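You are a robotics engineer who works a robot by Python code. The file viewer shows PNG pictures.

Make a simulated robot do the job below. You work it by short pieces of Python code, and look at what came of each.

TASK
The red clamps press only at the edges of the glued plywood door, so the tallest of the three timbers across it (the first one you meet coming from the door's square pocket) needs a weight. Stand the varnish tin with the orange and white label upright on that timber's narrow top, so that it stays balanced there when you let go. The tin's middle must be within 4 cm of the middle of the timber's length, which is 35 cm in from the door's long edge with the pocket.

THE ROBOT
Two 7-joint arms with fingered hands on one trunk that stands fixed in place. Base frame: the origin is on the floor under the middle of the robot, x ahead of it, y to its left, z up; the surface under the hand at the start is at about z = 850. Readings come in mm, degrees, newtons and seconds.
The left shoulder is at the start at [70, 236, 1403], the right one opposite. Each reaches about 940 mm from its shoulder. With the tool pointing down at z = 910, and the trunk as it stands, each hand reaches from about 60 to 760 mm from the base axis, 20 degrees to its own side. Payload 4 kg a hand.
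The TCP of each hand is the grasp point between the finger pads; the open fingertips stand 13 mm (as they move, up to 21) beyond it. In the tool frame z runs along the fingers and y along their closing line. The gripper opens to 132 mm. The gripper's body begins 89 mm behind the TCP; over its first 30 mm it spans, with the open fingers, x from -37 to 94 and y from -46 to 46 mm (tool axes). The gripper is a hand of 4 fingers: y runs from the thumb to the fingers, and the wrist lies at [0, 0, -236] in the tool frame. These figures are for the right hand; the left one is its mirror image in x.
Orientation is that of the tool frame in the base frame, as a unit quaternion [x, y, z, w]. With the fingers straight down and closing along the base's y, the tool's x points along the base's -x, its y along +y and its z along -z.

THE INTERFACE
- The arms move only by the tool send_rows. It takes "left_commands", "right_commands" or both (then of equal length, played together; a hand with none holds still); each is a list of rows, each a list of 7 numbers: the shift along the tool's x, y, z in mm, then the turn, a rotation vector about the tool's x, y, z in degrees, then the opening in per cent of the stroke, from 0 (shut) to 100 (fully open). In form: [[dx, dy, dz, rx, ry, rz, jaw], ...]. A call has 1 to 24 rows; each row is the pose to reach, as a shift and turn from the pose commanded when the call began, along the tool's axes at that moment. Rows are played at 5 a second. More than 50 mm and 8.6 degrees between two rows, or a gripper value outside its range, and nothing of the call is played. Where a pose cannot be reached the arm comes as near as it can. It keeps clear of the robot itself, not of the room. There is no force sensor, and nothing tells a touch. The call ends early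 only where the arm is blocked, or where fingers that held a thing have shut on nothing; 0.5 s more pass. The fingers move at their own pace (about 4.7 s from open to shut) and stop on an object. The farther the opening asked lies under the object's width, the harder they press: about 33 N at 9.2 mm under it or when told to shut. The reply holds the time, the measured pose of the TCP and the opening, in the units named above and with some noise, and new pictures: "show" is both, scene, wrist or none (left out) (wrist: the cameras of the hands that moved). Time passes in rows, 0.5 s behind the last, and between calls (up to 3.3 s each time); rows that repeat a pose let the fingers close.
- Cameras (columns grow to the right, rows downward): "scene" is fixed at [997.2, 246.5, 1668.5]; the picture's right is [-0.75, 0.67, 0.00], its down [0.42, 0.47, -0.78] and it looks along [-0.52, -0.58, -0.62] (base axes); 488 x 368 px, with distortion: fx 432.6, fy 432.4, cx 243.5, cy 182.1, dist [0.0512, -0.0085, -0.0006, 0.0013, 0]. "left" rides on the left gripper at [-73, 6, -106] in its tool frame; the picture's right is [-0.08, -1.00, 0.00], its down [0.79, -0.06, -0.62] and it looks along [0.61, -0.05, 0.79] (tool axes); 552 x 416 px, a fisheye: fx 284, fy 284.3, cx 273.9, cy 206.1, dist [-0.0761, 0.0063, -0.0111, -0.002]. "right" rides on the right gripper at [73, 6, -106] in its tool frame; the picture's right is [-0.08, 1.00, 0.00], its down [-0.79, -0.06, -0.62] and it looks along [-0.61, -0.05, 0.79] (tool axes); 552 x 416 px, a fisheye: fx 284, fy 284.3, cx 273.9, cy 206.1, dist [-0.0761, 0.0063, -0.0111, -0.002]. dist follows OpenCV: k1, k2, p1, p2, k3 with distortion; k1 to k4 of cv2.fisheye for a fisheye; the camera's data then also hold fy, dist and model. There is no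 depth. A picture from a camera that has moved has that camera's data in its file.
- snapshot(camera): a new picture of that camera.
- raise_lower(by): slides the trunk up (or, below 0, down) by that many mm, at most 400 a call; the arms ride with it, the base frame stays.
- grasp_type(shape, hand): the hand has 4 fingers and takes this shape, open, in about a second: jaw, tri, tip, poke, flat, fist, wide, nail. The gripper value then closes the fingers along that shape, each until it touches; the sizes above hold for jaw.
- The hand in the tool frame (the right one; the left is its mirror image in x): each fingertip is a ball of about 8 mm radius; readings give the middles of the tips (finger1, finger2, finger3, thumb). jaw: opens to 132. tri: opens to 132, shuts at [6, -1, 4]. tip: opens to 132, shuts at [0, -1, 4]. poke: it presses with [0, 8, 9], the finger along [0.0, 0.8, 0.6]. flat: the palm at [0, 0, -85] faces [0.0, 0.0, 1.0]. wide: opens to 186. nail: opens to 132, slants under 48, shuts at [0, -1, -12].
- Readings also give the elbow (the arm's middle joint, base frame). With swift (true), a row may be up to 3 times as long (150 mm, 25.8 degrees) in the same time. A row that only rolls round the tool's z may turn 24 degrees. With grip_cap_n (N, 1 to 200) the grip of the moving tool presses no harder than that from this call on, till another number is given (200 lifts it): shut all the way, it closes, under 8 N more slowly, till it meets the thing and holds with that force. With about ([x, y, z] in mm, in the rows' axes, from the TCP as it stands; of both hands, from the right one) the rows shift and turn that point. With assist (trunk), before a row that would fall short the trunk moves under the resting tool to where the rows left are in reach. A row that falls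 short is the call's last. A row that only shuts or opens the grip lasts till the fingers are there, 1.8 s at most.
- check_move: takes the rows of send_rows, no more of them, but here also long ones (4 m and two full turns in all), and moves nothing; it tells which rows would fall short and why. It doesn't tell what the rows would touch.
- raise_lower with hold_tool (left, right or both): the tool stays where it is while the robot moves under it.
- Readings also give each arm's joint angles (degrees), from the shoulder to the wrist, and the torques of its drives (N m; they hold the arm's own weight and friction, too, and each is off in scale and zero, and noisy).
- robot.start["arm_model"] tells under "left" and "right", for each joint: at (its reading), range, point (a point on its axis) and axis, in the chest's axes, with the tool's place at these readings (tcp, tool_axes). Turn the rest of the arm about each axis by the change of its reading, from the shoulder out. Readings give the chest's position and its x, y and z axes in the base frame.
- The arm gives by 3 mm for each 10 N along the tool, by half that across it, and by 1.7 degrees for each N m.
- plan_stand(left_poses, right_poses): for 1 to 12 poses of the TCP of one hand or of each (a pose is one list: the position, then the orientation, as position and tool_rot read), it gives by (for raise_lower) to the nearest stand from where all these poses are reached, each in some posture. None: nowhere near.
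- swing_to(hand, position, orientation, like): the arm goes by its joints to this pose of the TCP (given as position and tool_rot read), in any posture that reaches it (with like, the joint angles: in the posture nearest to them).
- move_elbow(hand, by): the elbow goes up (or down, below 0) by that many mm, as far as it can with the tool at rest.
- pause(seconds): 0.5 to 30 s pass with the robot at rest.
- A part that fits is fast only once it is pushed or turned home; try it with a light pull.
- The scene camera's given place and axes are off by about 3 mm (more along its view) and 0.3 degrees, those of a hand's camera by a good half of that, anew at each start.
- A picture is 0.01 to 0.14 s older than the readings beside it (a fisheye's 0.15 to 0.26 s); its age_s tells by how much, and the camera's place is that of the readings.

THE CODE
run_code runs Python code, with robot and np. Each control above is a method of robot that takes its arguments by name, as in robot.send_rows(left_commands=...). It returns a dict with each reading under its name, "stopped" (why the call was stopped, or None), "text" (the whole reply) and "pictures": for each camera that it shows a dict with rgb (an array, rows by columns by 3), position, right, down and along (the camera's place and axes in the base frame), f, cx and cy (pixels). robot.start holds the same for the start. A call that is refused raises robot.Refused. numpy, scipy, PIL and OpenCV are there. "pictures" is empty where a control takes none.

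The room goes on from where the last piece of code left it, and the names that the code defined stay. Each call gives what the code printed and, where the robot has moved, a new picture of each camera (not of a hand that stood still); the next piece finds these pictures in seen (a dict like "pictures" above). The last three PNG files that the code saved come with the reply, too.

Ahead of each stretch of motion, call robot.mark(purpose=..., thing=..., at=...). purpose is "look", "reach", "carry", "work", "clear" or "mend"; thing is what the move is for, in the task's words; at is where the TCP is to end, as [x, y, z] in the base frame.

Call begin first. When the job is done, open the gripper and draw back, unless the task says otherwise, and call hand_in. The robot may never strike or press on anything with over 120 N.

Request:
begin()

```text
The code runs in /workdir/runs/start0.
t: 0.0
left_position: [485.5, 15.7, 1280.2]
left_tool_rot: [0.001, 1.0, 0.001, -0.001]
left_gripper_width: 131.8
left_shape: jaw
left_fingertips: [[-22.8, 74.6, 4.4], [-0.2, 74.0, 5.5], [22.8, 73.8, 5.1], [-0.1, -75.8, 3.6]]
left_joint angles: [128.9, 12.1, -106.6, 97.7, -77.2, 36.5, -95.9]
left_joint torques: [18.35, 4.95, 9.24, -5.24, -0.01, 0.23, 0.2]
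left_elbow: [347.7, 281.2, 1610.5]
right_position: [393.7, -479.5, 1305.3]
right_tool_rot: [0.0, 1.0, 0.0, 0.001]
right_gripper_width: 131.8
right_shape: jaw
right_fingertips: [[23.0, 74.2, 4.6], [0.4, 73.6, 5.1], [-23.2, 74.1, 5.0], [-0.4, -74.8, 3.9]]
right_joint angles: [1.7, 131.2, 2.9, 111.2, -76.7, 39.6, 26.5]
right_joint torques: [7.04, 12.7, 6.75, -7.15, -0.09, 0.11, 0.03]
right_elbow: [93.6, -496.8, 1635.8]
trunk travel left (down, up): [-882.0, 58.0]
chest position: [4.1, -2.0, 1402.4]
chest axes: [[1.0, -0.0002, -0.0028], [0.0002, 1.0, 0.0015], [0.0028, -0.0015, 1.0]]
at 0 s; pictures: scene, right, left
```

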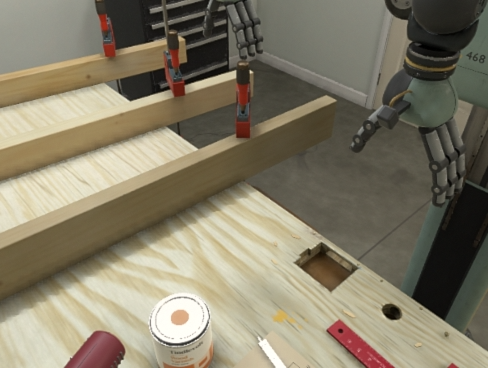

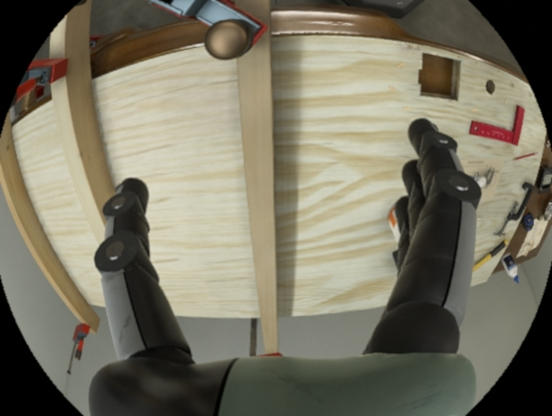

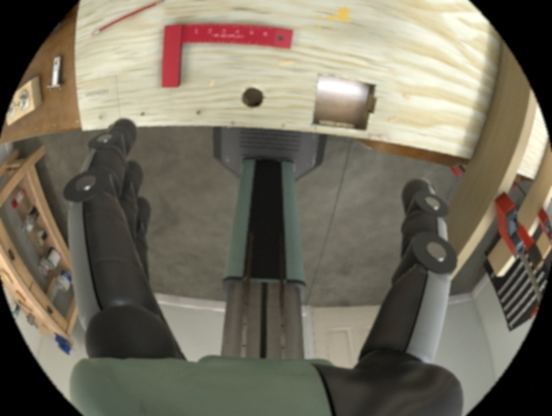

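```python
import numpy as np, cv2, json
from PIL import Image
S=robot.start
print(S.keys())
for k,v in S['pictures'].items():
    print(k,{a:(b if a!='rgb' else b.shape) for a,b in v.items()})
    Image.fromarray(v['rgb']).resize((v['rgb'].shape[1]*3,v['rgb'].shape[0]*3),Image.BICUBIC).save(f's_{k}.png')
print(S['arm_model'])
print(S['text'])
```

```text
dict_keys(['stopped', 'text', 't', 'left_position', 'left_tool_rot', 'left_gripper_width', 'left_shape', 'left_fingertips', 'left_joint angles', 'left_joint torques', 'left_elbow', 'right_position', 'right_tool_rot', 'right_gripper_width', 'right_shape', 'right_fingertips', 'right_joint angles', 'right_joint torques', 'right_elbow', 'trunk travel left (down, up)', 'chest position', 'chest axes', 'pictures', 'arm_model'])
scene {'position': array([ 997.2,  246.5, 1668.5]), 'right': array([-0.7465,  0.6653,  0.    ]), 'down': array([ 0.4155,  0.4662, -0.781 ]), 'along': array([-0.5197, -0.5831, -0.6245]), 'f': 432.6, 'cx': 243.5, 'cy': 182.1, 'fy': 432.4, 'dist': array([ 0.0512, -0.0085, -0.0006,  0.0013,  0.    ]), 'model': 'radial', 'age_s': 0.098, 'rgb': (368, 488, 3)}
right {'position': array([ 321.2, -473. , 1413.8]), 'right': array([0.0784, 0.997 , 0.0015]), 'down': array([ 0.7856, -0.0627,  0.6155]), 'along': array([ 0.6137, -0.047 , -0.7881]), 'f': 284.0, 'cx': 273.9, 'cy': 206.1, 'fy': 284.3, 'dist': array([-0.0761,  0.0063, -0.0111, -0.002 ]), 'model': 'fisheye', 'age_s': 0.207, 'rgb': (416, 552, 3)}
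left {'position': array([ 557.1,   20.7, 1386.9]), 'right': array([ 0.0753, -0.9971, -0.0014]), 'down': array([-0.7838, -0.0601,  0.618 ]), 'along': array([-0.6164, -0.0453, -0.7862]), 'f': 284.0, 'cx': 273.9, 'cy': 206.1, 'fy': 284.3, 'dist': array([-0.0761,  0.0063, -0.0111, -0.002 ]), 'model': 'fisheye', 'age_s': 0.236, 'rgb': (416, 552, 3)}
{'left': {'at': [128.9, 12.07, -106.64, 97.69, -77.16, 36.46, -95.86], 'range': [[-66.0, 170.0], [-23.0, 147.0], [-147.0, 147.0], [2.0, 144.0], [-84.0, 84.0], [-115.0, 115.0], [-172.0, 172.0]], 'point': [[66.0, 164.4, 0.2], [66.0, 237.7, 0.1], [145.1, 259.6, 64.3], [340.3, 281.2, 211.1], [430.2, 15.8, 180.5], [476.8, 20.4, 117.6], [477.1, 20.3, 62.6]], 'axis': [[0.0, -1.0, 0.0015], [-0.6302, 0.0012, 0.7764], [-0.7593, -0.2101, -0.6159], [0.5573, 0.2787, -0.7821], [-0.7974, -0.0829, -0.5978], [-0.1018, 0.9948, -0.0021], [-0.0045, 0.0016, 1.0]], 'slides': [False, False, False, False, False, False, False], 'tcp': [477.9, 20.0, -118.7], 'tool_axes': [[-1.0, 0.0002, -0.0045], [0.0003, 1.0, -0.0016], [0.0045, -0.0016, -1.0]]}, 'right': {'at': [1.73, 131.18, 2.91, 111.23, -76.73, 39.59, 26.53], 'range': [[-66.0, 170.0], [-23.0, 147.0], [-147.0, 147.0], [2.0, 144.0], [-84.0, 84.0], [-115.0, 115.0], [-172.0, 172.0]], 'point': [[66.0, -160.1, 0.7], [66.0, -233.3, 0.8], [63.7, -311.7, 69.5], [89.7, -493.4, 232.1], [363.0, -430.0, 203.9], [385.6, -474.8, 143.6], [385.9, -474.9, 88.6]], 'axis': [[0.0, -1.0, 0.0015], [-0.9995, 0.0, -0.0331], [-0.0218, -0.7516, 0.6592], [-0.0757, 0.6587, 0.7486], [0.3406, -0.6885, 0.6403], [0.8948, 0.4465, 0.0041], [0.0054, -0.0017, -1.0]], 'slides': [False, False, False, False, False, False, False], 'tcp': [386.9, -475.2, -92.7], 'tool_axes': [[-1.0, 0.0002, -0.0054], [0.0002, 1.0, -0.0017], [0.0054, -0.0017, -1.0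]]}}
t: 0.0
left_position: [485.5, 15.7, 1280.2]
left_tool_rot: [0.001, 1.0, 0.001, -0.001]
left_gripper_width: 131.8
left_shape: jaw
left_fingertips: [[-22.8, 74.6, 4.4], [-0.2, 74.0, 5.5], [22.8, 73.8, 5.1], [-0.1, -75.8, 3.6]]
left_joint angles: [128.9, 12.1, -106.6, 97.7, -77.2, 36.5, -95.9]
left_joint torques: [18.35, 4.95, 9.24, -5.24, -0.01, 0.23, 0.2]
left_elbow: [347.7, 281.2, 1610.5]
right_position: [393.7, -479.5, 1305.3]
right_tool_rot: [0.0, 1.0, 0.0, 0.001]
right_gripper_width: 131.8
right_shape: jaw
right_fingertips: [[23.0, 74.2, 4.6], [0.4, 73.6, 5.1], [-23.2, 74.1, 5.0], [-0.4, -74.8, 3.9]]
right_joint angles: [1.7, 131.2, 2.9, 111.2, -76.7, 39.6, 26.5]
right_joint torques: [7.04, 12.7, 6.75, -7.15, -0.09, 0.11, 0.03]
right_elbow: [93.6, -496.8, 1635.8]
trunk travel left (down, up): [-882.0, 58.0]
chest position: [4.1, -2.0, 1402.4]
chest axes: [[1.0, -0.0002, -0.0028], [0.0002, 1.0, 0.0015], [0.0028, -0.0015, 1.0]]
at 0 s; pictures: s_scene.png, s_right.png, s_left.png
```

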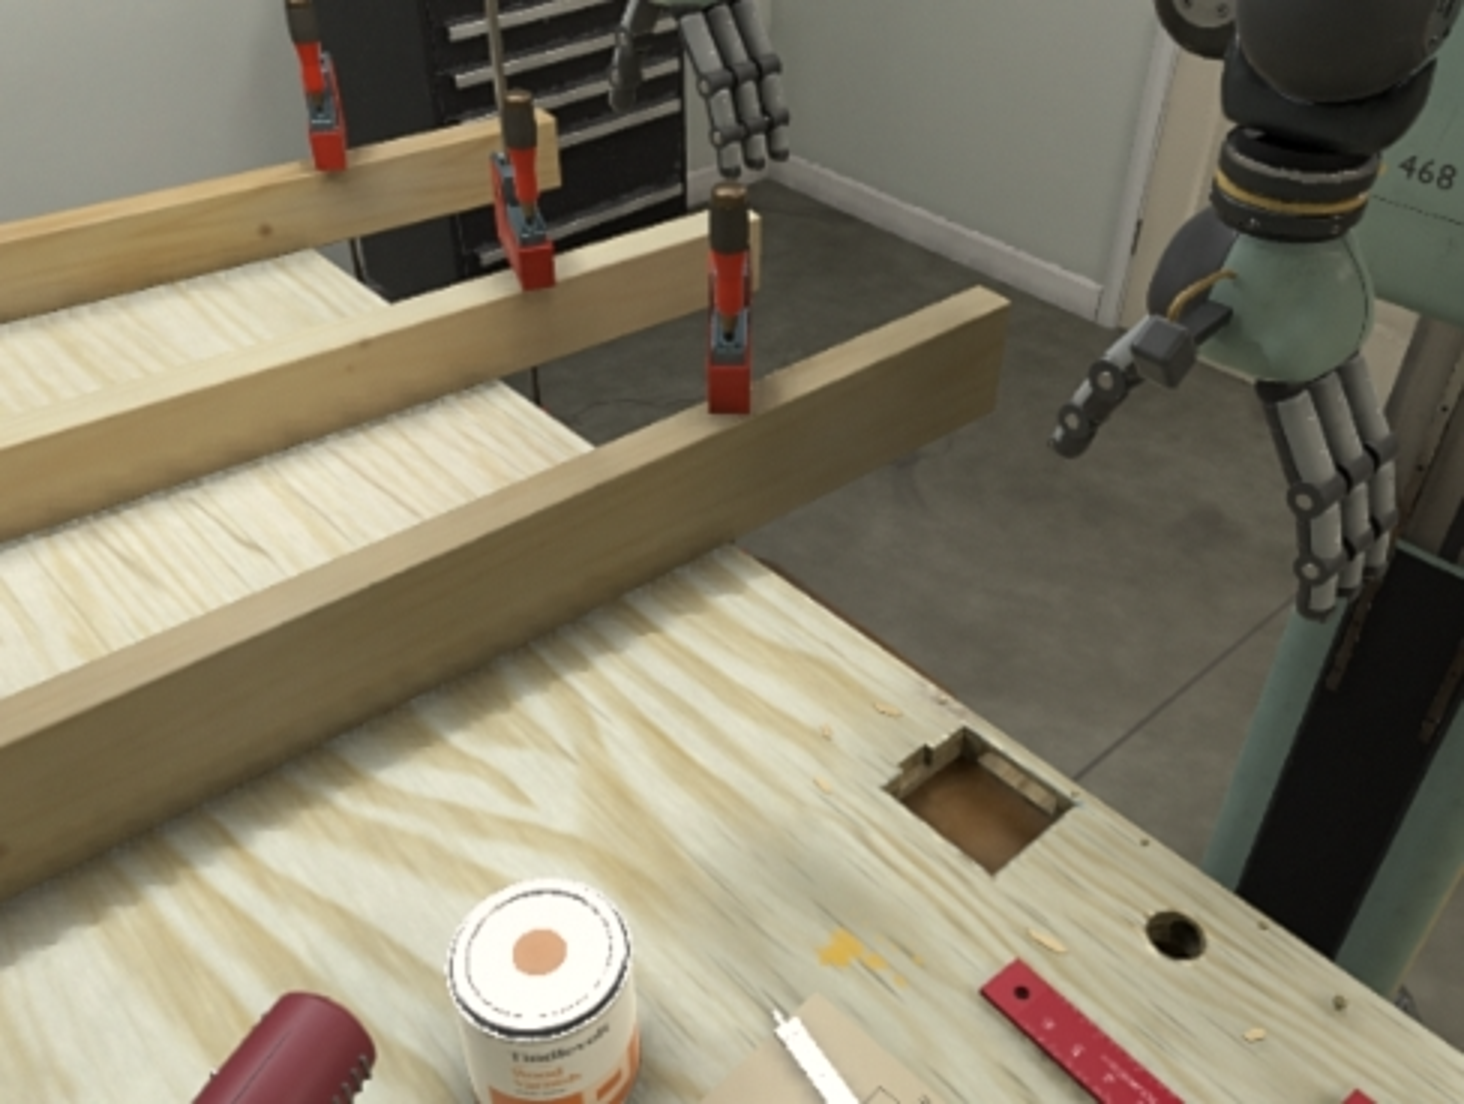

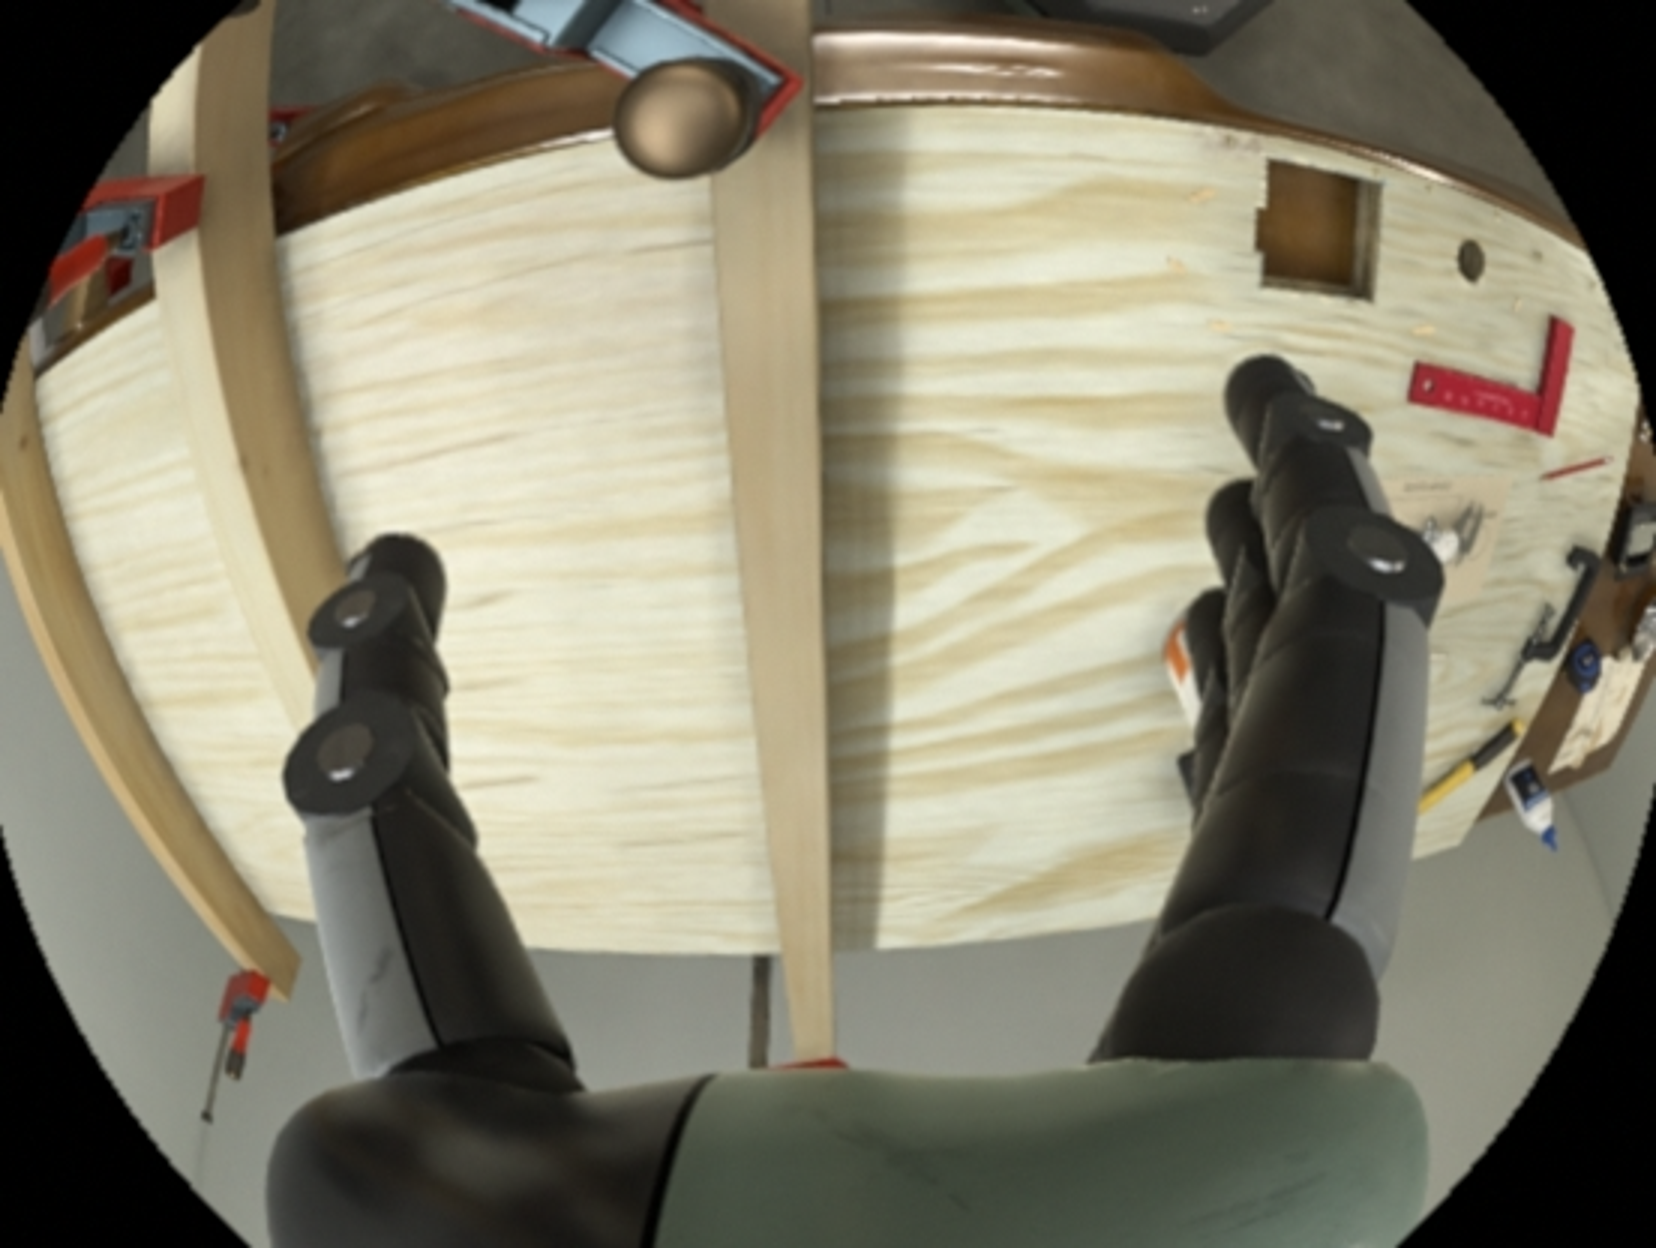

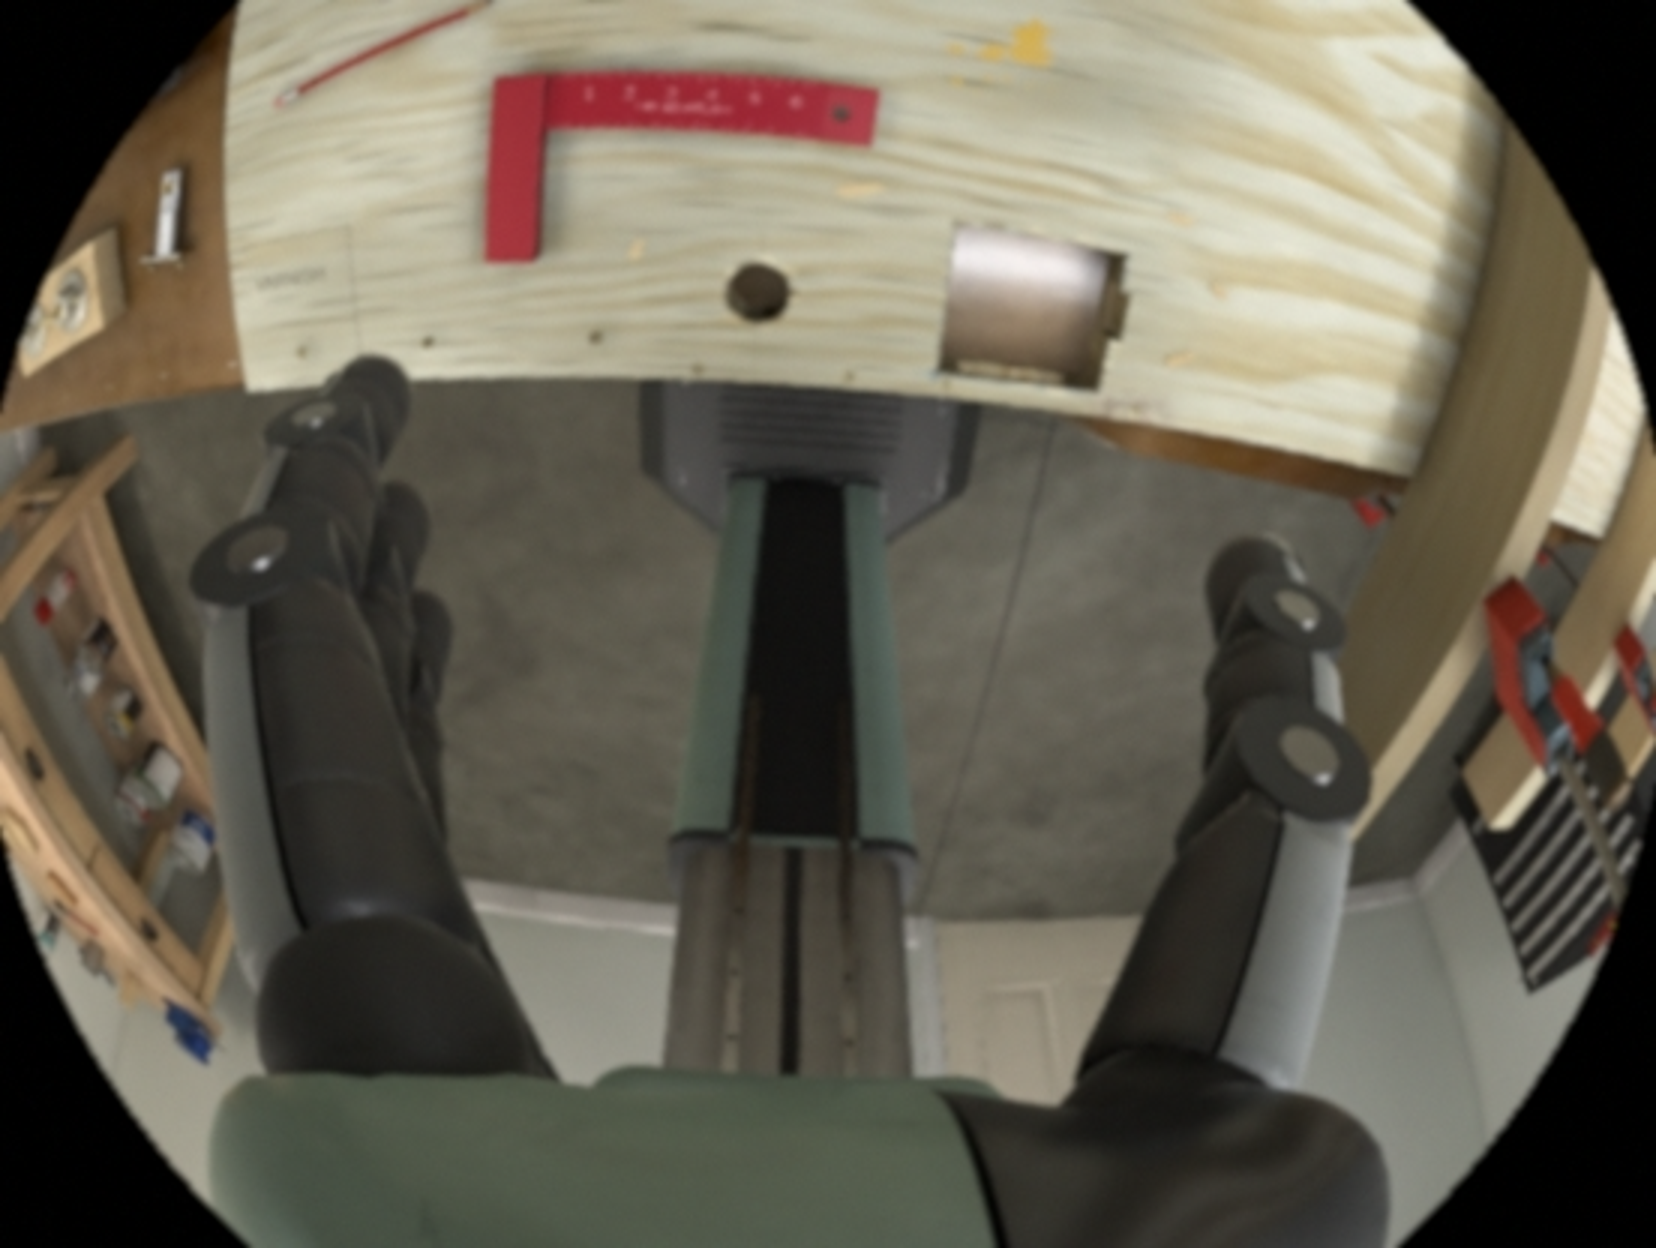

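```python
from scipy.spatial.transform import Rotation as Rot
from scipy.optimize import least_squares
np.set_printoptions(precision=1,suppress=True,linewidth=160)
def KD(c): return np.array([[c['f'],0,c['cx']],[0,c['fy'],c['cy']],[0,0,1.]]),np.array(c['dist'],float)
def CR(c): return np.array([c['right'],c['down'],c['along']],float)
def ray(c,uv):
    K,D=KD(c); p=np.array(uv,float).reshape(-1,1,2)
    n=(cv2.fisheye.undistortPoints(p,K,D) if c['model']=='fisheye' else cv2.undistortPoints(p,K,D)).reshape(-1,2)
    d=np.c_[n,np.ones(len(n))]@CR(c); d/=np.linalg.norm(d,axis=1)[:,None]
    return d if np.ndim(uv)>1 else d[0]
def proj(c,P):
    P=np.array(P,float); q=(P.reshape(-1,3)-c['position'])@CR(c).T
    K,D=KD(c)
    if c['model']=='fisheye':
        r=np.hypot(q[:,0],q[:,1]); th=np.arctan2(r,q[:,2]); td=th*(1+D[0]*th**2+D[1]*th**4+D[2]*th**6+D[3]*th**8)
        s=td/np.maximum(r,1e-9); o=np.c_[K[0,0]*q[:,0]*s+K[0,2],K[1,1]*q[:,1]*s+K[1,2]]
    else:
        o=cv2.projectPoints(q,np.zeros(3),np.zeros(3),K,D)[0].reshape(-1,2)
    return o if P.ndim>1 else o[0]
def onz(c,uv,z):
    d=ray(c,uv); t=(z-c['position'][2])/d[...,2]; return c['position']+d*np.array(t)[...,None]
def tri(*obs):
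    A=np.zeros((3,3));b=np.zeros(3)
    for c,uv in obs:
        d=ray(c,uv);M=np.eye(3)-np.outer(d,d);A+=M;b+=M@c['position']
    P=np.linalg.solve(A,b); return P,[np.round(proj(c,P)-np.array(uv),1).tolist() for c,uv in obs]
u3=lambda x,y:((x+.5)/3-.5,(y+.5)/3-.5)
sc,rc,lc=[S['pictures'][k] for k in('scene','right','left')]
print('hole',tri((sc,u3(1175,935)),(rc,u3(1470,260)),(lc,u3(758,292))))
print('sq hole',tri((sc,u3(1021,993)),(rc,u3(1429,385)),(lc,u3(841,114))))
print('pocket a',tri((sc,u3(966,727)),(rc,u3(1268,158)),(lc,u3(1100,389))))
print('pocket b',tri((sc,u3(1077,803)),(rc,u3(1385,182)),(lc,u3(937,374))))
print('pocket c',tri((sc,u3(995,875)),(rc,u3(1374,302)),(lc,u3(956,224))))
print('pocket d',tri((sc,u3(884,789)),(rc,u3(1259,287)),(lc,u3(1127,254))))
def crop(c,x0,y0,x1,y1,s,name,pts=None):
    im=cv2.resize(c['rgb'][y0:y1,x0:x1],None,fx=s,fy=s,interpolation=cv2.INTER_CUBIC).copy()
    if pts is not None:
        for p in pts:
            cv2.circle(im,(int(round((p[0]-x0+.5)*s-.5)),int(round((p[1]-y0+.5)*s-.5))),1,(0,0,255),-1)
    Image.fromarray(im).save(name)
crop(sc,40,268,260,368,7,'a.png')
crop(sc,200,50,360,200,7,'b.png')
crop(rc,360,170,460,290,9,'c.png')
```

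```text
hole (array([408. ,  47.5, 887.4]), [[-0.0, 1.6], [0.3, 0.9], [1.0, 2.3]])
sq hole (array([526.7,   7.6, 894.4]), [[0.4, 1.1], [-0.0, 1.0], [0.7, 1.8]])
pocket a (array([ 365.7, -176. ,  888.7]), [[-0.3, 1.2], [0.0, 1.1], [0.2, 2.6]])
pocket b (array([363.2, -66.5, 890.5]), [[0.5, 1.2], [-0.2, 1.2], [0.7, 2.3]])
pocket c (array([463.3, -66.1, 889.3]), [[-0.2, 1.5], [0.3, 0.9], [0.9, 2.3]])
pocket d (array([ 463.2, -176.4,  887.6]), [[-0.5, 1.2], [0.5, 0.5], [0.6, 1.9]])
at 0 s; pictures: a.png, b.png, c.png
```

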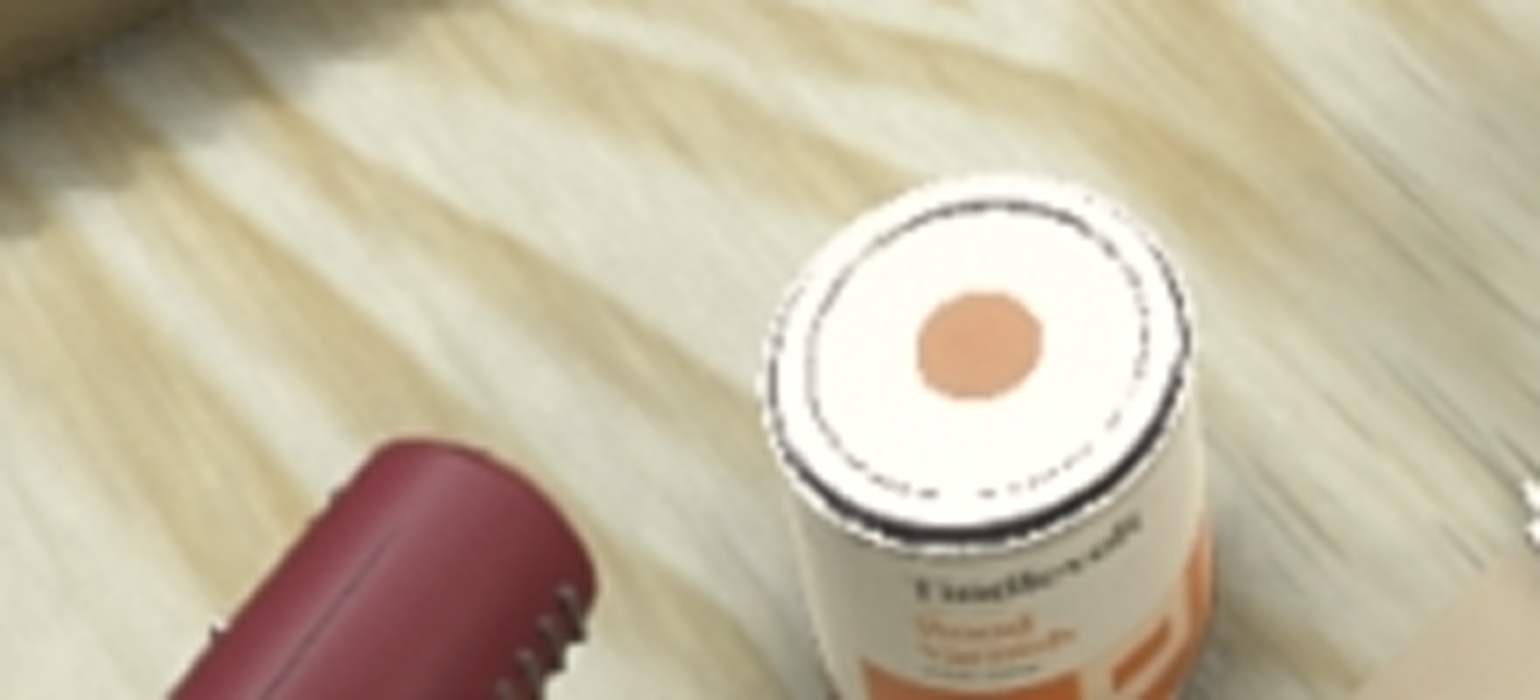

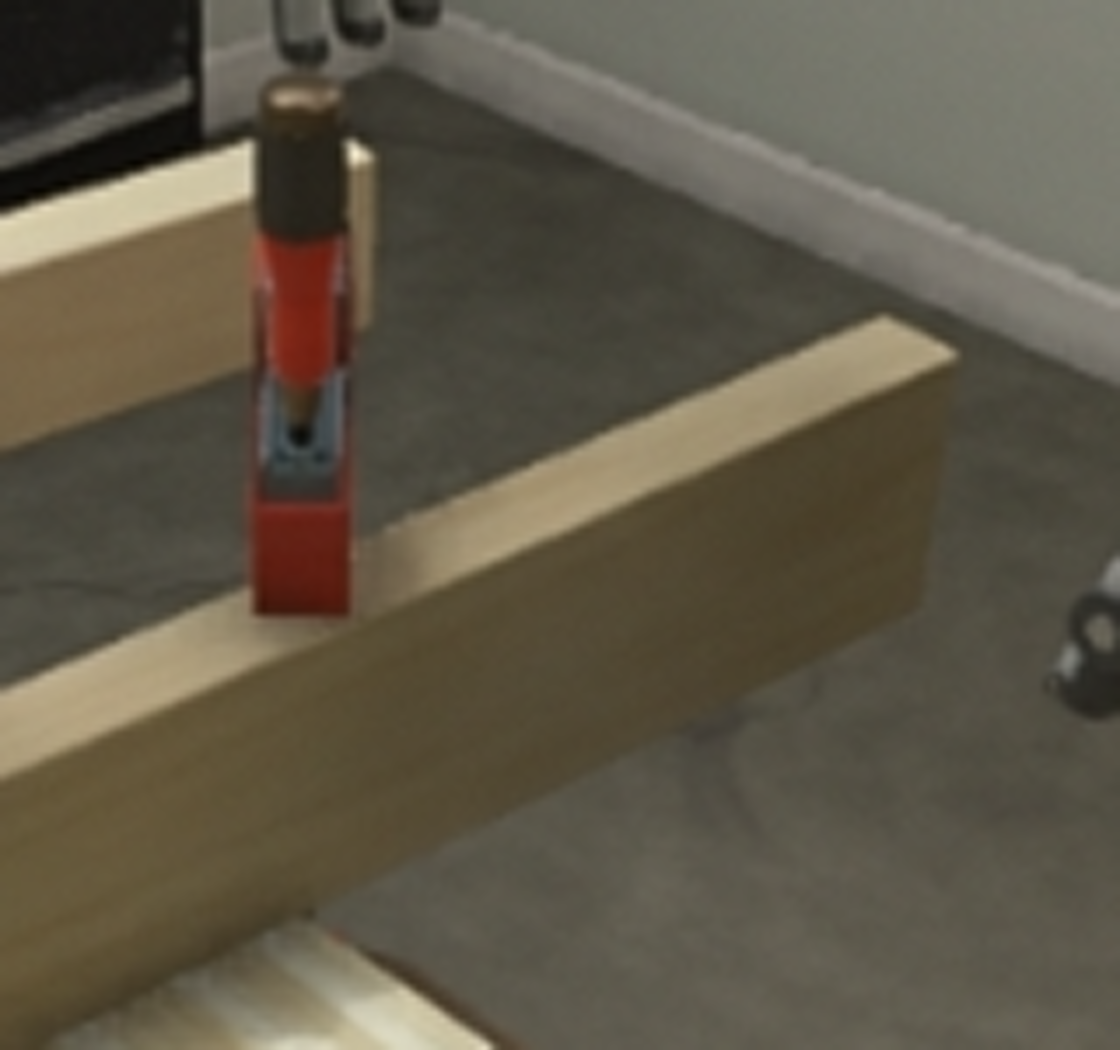

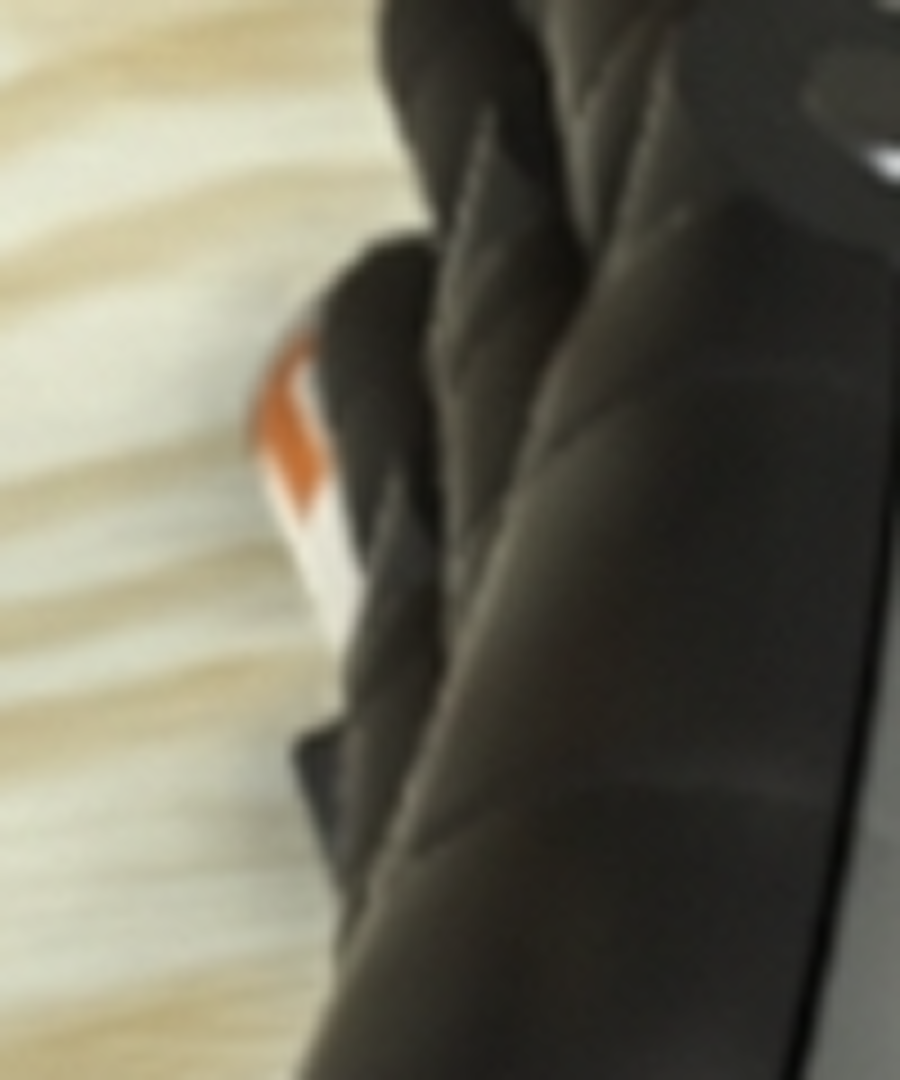

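```python
zd=889
print('door edge sc',onz(sc,[u3(735,542),u3(950,697),u3(1240,893),u3(1450,1040),u3(500,380),u3(590,443),u3(315,250)],zd))
print('door edge rc',onz(rc,[u3(820,108),u3(1000,107),u3(1200,122),u3(600,142),u3(280,238)],zd))
print('door far rc',onz(rc,[u3(840,950),u3(1100,927),u3(600,950)],zd))
print('door edge lc',onz(lc,[u3(250,391),u3(640,379),u3(1000,403),u3(1410,477)],zd))
print('timber foot sc',onz(sc,[u3(735,542),u3(995,410),u3(400,705),u3(2,900)],zd))
for z in (990,1000,1010,1020,1030):
    print(z,'near top sc',onz(sc,[u3(1010,301),u3(600,484),u3(0,750)],z).tolist().__repr__()[:0],onz(sc,[u3(1010,301),u3(600,484),u3(0,750)],z).round(0).tolist())
    print(z,'far top sc',onz(sc,[u3(980,284),u3(600,446),u3(0,701)],z).round(0).tolist())
    print(z,'rc r',onz(rc,[u3(814,180),u3(823,600),u3(832,1040)],z).round(0).tolist())
    print(z,'rc l',onz(rc,[u3(711,190),u3(742,600),u3(792,1040)],z).round(0).tolist())
for z in (980,990,1000,1010,1020):
    f=lambda x,y:((x+.5)/7-.5+40,(y+.5)/7-.5+268)
    p=onz(sc,[f(980,346),f(757,385),f(1197,330)],z); print(z,p[0],np.linalg.norm(p[1]-p[2]))
print(onz(rc,[(360+250/9,170+425/9),(360+310/9,170+310/9)],zd))
```

```text
door edge sc [[  340.5  -485.2   889. ]
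 [  345.6  -209.3   889. ]
 [  340.9    56.2   889. ]
 [  341.9   204.4   889. ]
 [  342.3  -886.3   889. ]
 [  342.6  -715.2   889. ]
 [  341.  -1325.8   889. ]]
door edge rc [[ 345.1 -475.7  889. ]
 [ 347.  -366.7  889. ]
 [ 344.8 -230.5  889. ]
 [ 348.4 -611.6  889. ]
 [ 348.1 -870.2  889. ]]
door far rc [[1246.6 -523.5  889. ]
 [1249.8 -193.2  889. ]
 [1246.5 -833.3  889. ]]
door edge lc [[ 353.8  443.7  889. ]
 [ 351.5  122.5  889. ]
 [ 351.8 -108.4  889. ]
 [ 350.9 -475.8  889. ]]
timber foot sc [[ 340.5 -485.2  889. ]
 [ -30.2 -469.1  889. ]
 [ 694.6 -507.9  889. ]
 [1001.6 -526.4  889. ]]
990 near top sc  [[-80.0, -506.0, 990.0], [460.0, -532.0, 990.0], [960.0, -556.0, 990.0]]
990 far top sc [[-87.0, -554.0, 990.0], [423.0, -580.0, 990.0], [944.0, -605.0, 990.0]]
990 rc r [[379.0, -481.0, 990.0], [636.0, -497.0, 990.0], [1308.0, -538.0, 990.0]]
990 rc l [[379.0, -532.0, 990.0], [632.0, -547.0, 990.0], [1305.0, -588.0, 990.0]]
1000 near top sc  [[-65.0, -495.0, 1000.0], [468.0, -521.0, 1000.0], [961.0, -544.0, 1000.0]]
1000 far top sc [[-71.0, -542.0, 1000.0], [432.0, -568.0, 1000.0], [945.0, -593.0, 1000.0]]
1000 rc r [[378.0, -481.0, 1000.0], [629.0, -496.0, 1000.0], [1285.0, -537.0, 1000.0]]
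1000 rc l [[378.0, -531.0, 1000.0], [625.0, -545.0, 1000.0], [1281.0, -585.0, 1000.0]]
1010 near top sc  [[-49.0, -484.0, 1010.0], [476.0, -509.0, 1010.0], [961.0, -532.0, 1010.0]]
1010 far top sc [[-55.0, -530.0, 1010.0], [440.0, -556.0, 1010.0], [946.0, -580.0, 1010.0]]
1010 rc r [[376.0, -481.0, 1010.0], [621.0, -496.0, 1010.0], [1261.0, -535.0, 1010.0]]
1010 rc l [[376.0, -529.0, 1010.0], [617.0, -544.0, 1010.0], [1258.0, -582.0, 1010.0]]
1020 near top sc  [[-33.0, -473.0, 1020.0], [484.0, -498.0, 1020.0], [962.0, -521.0, 1020.0]]
1020 far top sc [[-39.0, -518.0, 1020.0], [449.0, -544.0, 1020.0], [947.0, -568.0, 1020.0]]
1020 rc r [[375.0, -481.0, 1020.0], [614.0, -495.0, 1020.0], [1238.0, -534.0, 1020.0]]
1020 rc l [[375.0, -528.0, 1020.0], [610.0, -542.0, 1020.0], [1235.0, -580.0, 1020.0]]
1030 near top sc  [[-17.0, -462.0, 1030.0], [492.0, -487.0, 1030.0], [962.0, -509.0, 1030.0]]
1030 far top sc [[-23.0, -507.0, 1030.0], [457.0, -532.0, 1030.0], [947.0, -555.0, 1030.0]]
1030 rc r [[374.0, -480.0, 1030.0], [606.0, -495.0, 1030.0], [1215.0, -532.0, 1030.0]]
1030 rc l [[374.0, -527.0, 1030.0], [603.0, -540.0, 1030.0], [1212.0, -577.0, 1030.0]]
980 [ 774.2 -179.4  980. ] 113.45390872563847
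990 [ 777.4 -173.2  990. ] 111.80606691408227
1000 [ 780.6 -167.  1000. ] 110.15822510252619
1010 [ 783.9 -160.8 1010. ] 108.51038329097008
1020 [ 787.1 -154.6 1020. ] 106.862541479414
[[ 790.  -211.6  889. ]
 [ 748.8 -200.3  889. ]]
at 0 s; pictures: none, as the robot has not moved
```

```python
Rr=Rot.from_quat(S['right_tool_rot']).as_matrix(); pr=np.array(S['right_position'])
def intool(uv,x):
    o=Rr.T@(rc['position']-pr); d=Rr.T@ray(rc,uv); return o+d*(x-o[0])/d[0]
print('f dip',intool(u3(1322,418),33),'f pip',intool(u3(1376,550),34),'tip',intool(u3(1266,395),23))
print('t dip',intool(u3(352,607),11),'t pip',intool(u3(343,750),12),'tip',intool(u3(400,577),0))
print('clamp handle',tri((sc,u3(729,192)),(rc,u3(682,122))))
crop(lc,470,170,552,340,8,'a.png')
crop(sc,340,50,488,215,7,'b.png')
print('drill',onz(sc,[u3(300,995),u3(375,1050)],950))
am=S['arm_model']['right']
def fk(q,chest=None,axes=None):
    chest=np.array(S['chest position'] if chest is None else chest); A=np.array(S['chest axes'] if axes is None else axes).T
    R=np.eye(3);t=np.zeros(3);pts=[]
    for i in range(7):
        p=np.array(am['point'][i]);a=np.array(am['axis'][i]);a/=np.linalg.norm(a)
        pts.append(R@p+t)
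        Ri=Rot.from_rotvec(a*np.radians(q[i]-am['at'][i])).as_matrix()
        t=R@(p-Ri@p)+t;R=R@Ri
    return A@(R@np.array(am['tcp'])+t)+chest,A@R@np.array(am['tool_axes']).T,np.array(pts)@A.T+chest
print(fk(am['at']))
P=np.array(am['point']);print(np.linalg.norm(P[3]-P[1]),np.linalg.norm(P[5]-P[3]))
print(max(np.linalg.norm((lambda p:p[5]-p[1])(fk([0,90,0,e,w,0,0])[2])) for e in range(2,60,2) for w in range(-80,81,10)))
R0=np.array([[-1,0,0],[0,1,0],[0,0,-1.]])
def ori(tilt,yaw,roll=0): return Rot.from_euler('z',yaw,degrees=True).as_matrix()@Rot.from_euler('y',-tilt,degrees=True).as_matrix()@R0@Rot.from_euler('z',roll,degrees=True).as_matrix()
Q=lambda R:Rot.from_matrix(R).as_quat().tolist()
for roll in (0,180):
  for tilt in (0,15,25,35,45,60,75):
    R=ori(tilt,-3.5,roll)
    r=robot.plan_stand(right_poses=[[783,-163,965]+Q(R),[783,-163,1140]+Q(R),[697,-523,1140]+Q(R),[697,-523,1103]+Q(R)])
    print(roll,tilt,r['text'])
```

```text
f dip [ 33.   66.6 -23.2] f pip [ 34.   55.1 -54.1] tip [23.  75.   6.8]
t dip [ 11.  -69.3 -19.3] t pip [ 12.  -55.  -50.2] tip [  0.  -75.6   4.8]
clamp handle (array([ 330. , -503.4, 1234.2]), [[0.5, 0.1], [-1.3, 1.5]])
drill [[ 891.1 -271.7  950. ]
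 [ 875.2 -208.5  950. ]]
(array([ 390.6, -477.1, 1307.9]), array([[-1.,  0.,  0.],
       [ 0.,  1., -0.],
       [-0., -0., -1.]]), array([[  70.1, -162.1, 1402.7],
       [  70.1, -235.3, 1402.7],
       [  67.9, -313.8, 1471.3],
       [  94.4, -495.8, 1633.5],
       [ 367.6, -432.4, 1604.6],
       [ 390. , -477.1, 1544.2],
       [ 390.2, -477.1, 1489.2]]))
348.87446166207116 309.41076257945525
708.9056076602104
0 0 by: None
0 15 by: -100.0
0 25 by: -100.0
0 35 by: -100.0
0 45 by: -100.0
0 60 by: -100.0
0 75 by: -100.0
180 0 by: None
180 15 by: -100.0
180 25 by: -100.0
180 35 by: -100.0
180 45 by: -100.0
180 60 by: -100.0
180 75 by: -100.0
at 0 s; pictures: scene, a.png, b.png
```

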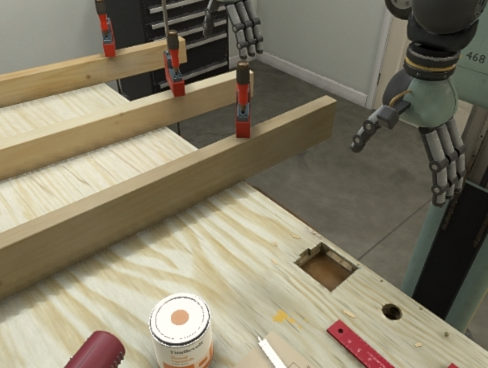

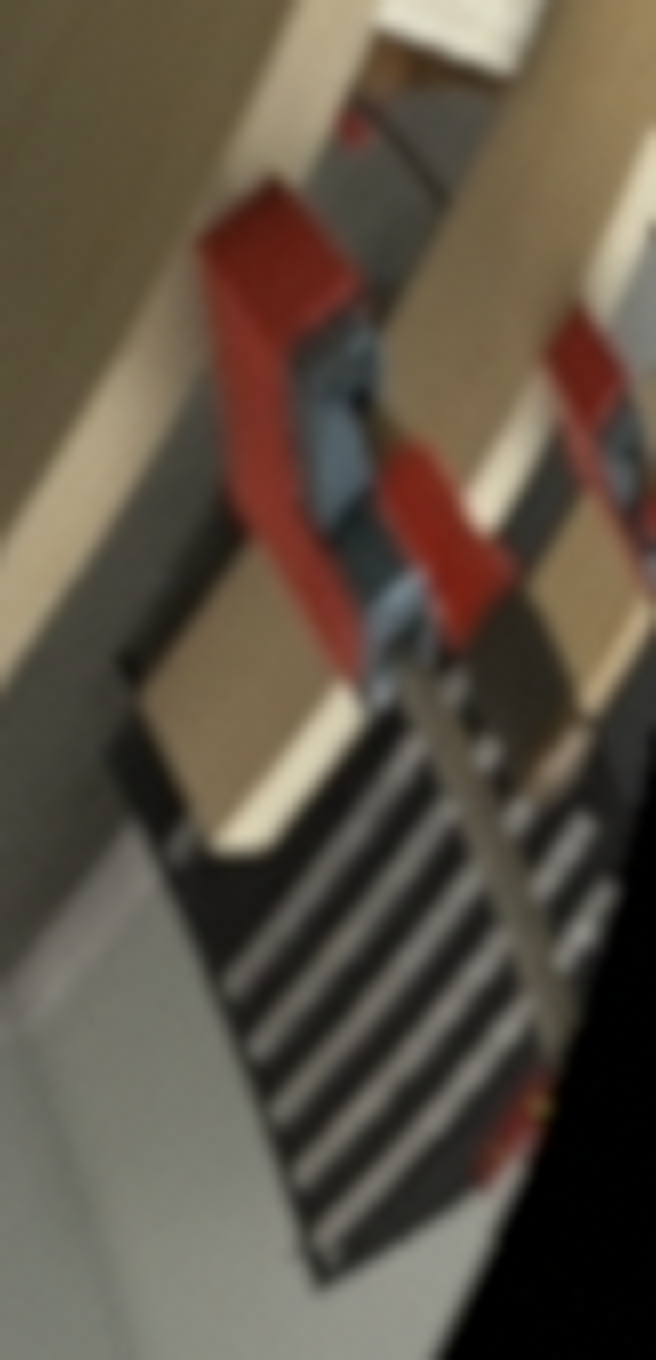

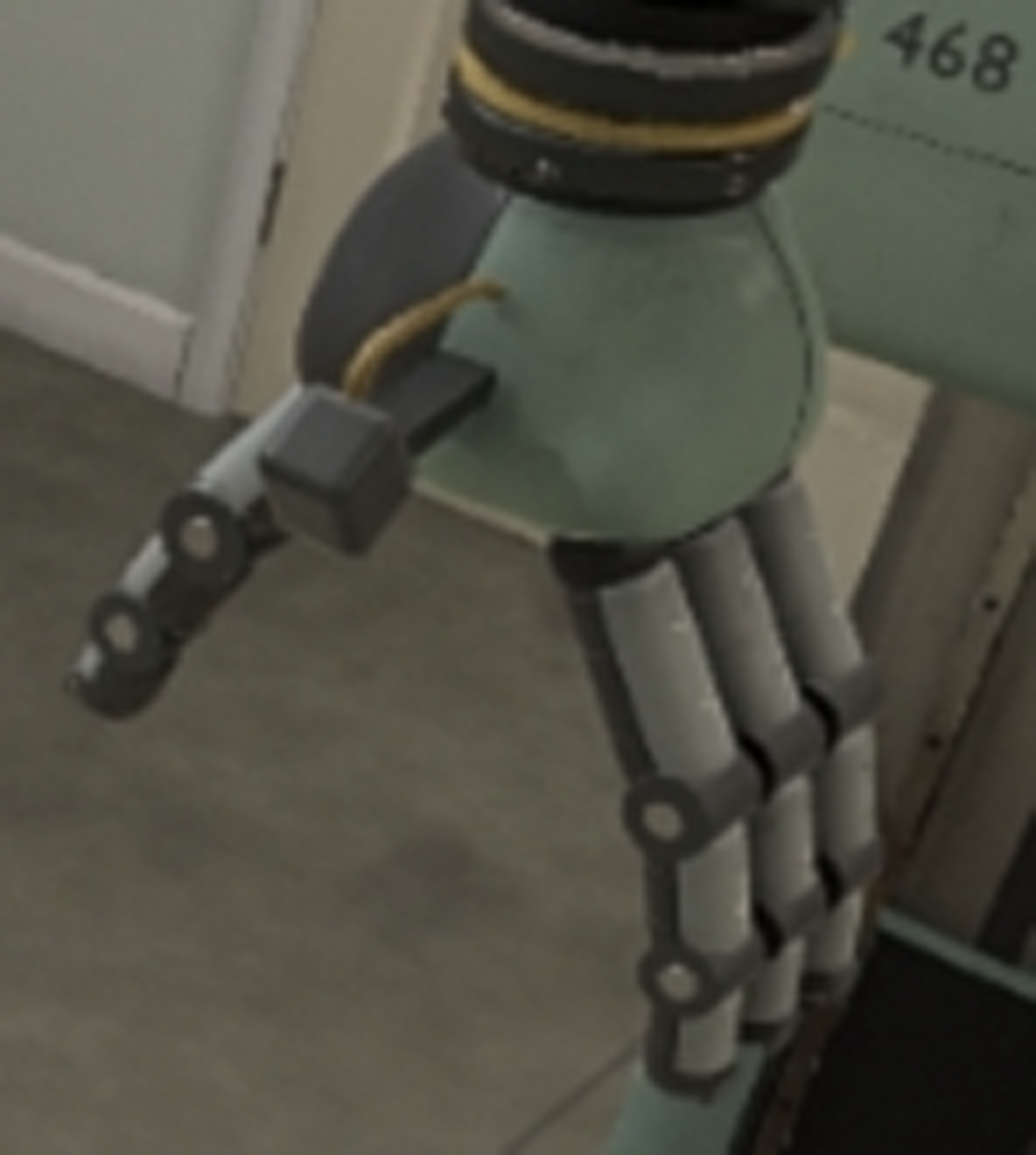

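```python
from scipy.spatial.transform import Slerp
cmd={'p':pr.copy(),'R':Rr.copy()}
def rows_of(poses,base=None):
    b=base or cmd
    return [list(map(float,b['R'].T@(np.array(p)-b['p'])))+list(map(float,Rot.from_matrix(b['R'].T@R).as_rotvec(degrees=True)))+[float(j)] for p,R,j in poses]
def ease(n):
    t=np.arange(1,n+1)/n; return .5-.5*np.cos(np.pi*t)
def bez(ctrl,R1,n,jaw,R_0=None):
    ctrl=[np.array(c,float) for c in ctrl]; sl=Slerp([0,1],Rot.from_matrix([cmd['R'] if R_0 is None else R_0,R1])); out=[]
    for s in ease(n):
        c=ctrl
        while len(c)>1: c=[a*(1-s)+b*s for a,b in zip(c[:-1],c[1:])]
        out.append((c[0],sl(min(s,1)).as_matrix(),jaw))
    return out
log=[]
def go(poses,**k):
    r=robot.send_rows(right_commands=rows_of(poses),**k); log.append(r)
    cmd['p'],cmd['R']=np.array(poses[-1][0],float),poses[-1][1]
    print('stopped',r['stopped'],'cmd',cmd['p'])
    print('\n'.join(l for l in r['text'].split('\n') if not l.startswith('left')))
    return r
G=np.array([785,-160,968.])
for tilt in (45,55):
    Rg=ori(tilt,10); Rp=ori(tilt,-15)
    pre=G-130*Rg[:,2]
    ps=[(pre,Rg,100),(G,Rg,100),(G+[-10,-20,160],Rg,100),([697,-523,1140],Rp,100),([697,-523,1105],Rp,100),(np.array([697,-523,1105])-130*Rp[:,2],Rp,100)]
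    r=robot.check_move(right_commands=rows_of(ps)); print(tilt,r['text'])
# clamp bar: vertical line seen in left picture, in the scene camera's centre column
f=lambda x,y:((x+.5)/8-.5+470,(y+.5)/8-.5+170)
n=np.cross(ray(sc,u3(729,192)),[0,0,1])
for uv in (f(412,680),f(560,1030)):
    d=ray(lc,uv);t=n@(sc['position']-lc['position'])/(n@d);print('bar',lc['position']+t*d)
```

```text
45 right hand would fall short: row 1, 2, 3, 4 (row 1: joint 1, 2 at its end (1 is at the shoulder); short by 28.0 mm and 3.0 degrees; another posture of the arm reaches the last pose; with assist the robot looks for a place from which the rows are in reach)
right fingertips at the last pose, as now bent (base frame): [[614.0, -423.0, 1178.0], [630.0, -427.0, 1194.0], [646.0, -431.0, 1211.0], [591.0, -571.0, 1195.0]]
55 right hand would fall short: row 1, 2, 3 (row 1: joint 1, 2 at its end (1 is at the shoulder); short by 37.0 mm and 4.0 degrees; another posture of the arm reaches the last pose; with assist the robot looks for a place from which the rows are in reach)
right fingertips at the last pose, as now bent (base frame): [[604.0, -420.0, 1159.0], [616.0, -423.0, 1178.0], [629.0, -427.0, 1197.0], [577.0, -567.0, 1178.0]]
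bar [ 249.3 -596.3 1124.3]
bar [ 251.6 -593.7 1270.6]
at 0 s; pictures: scene
```

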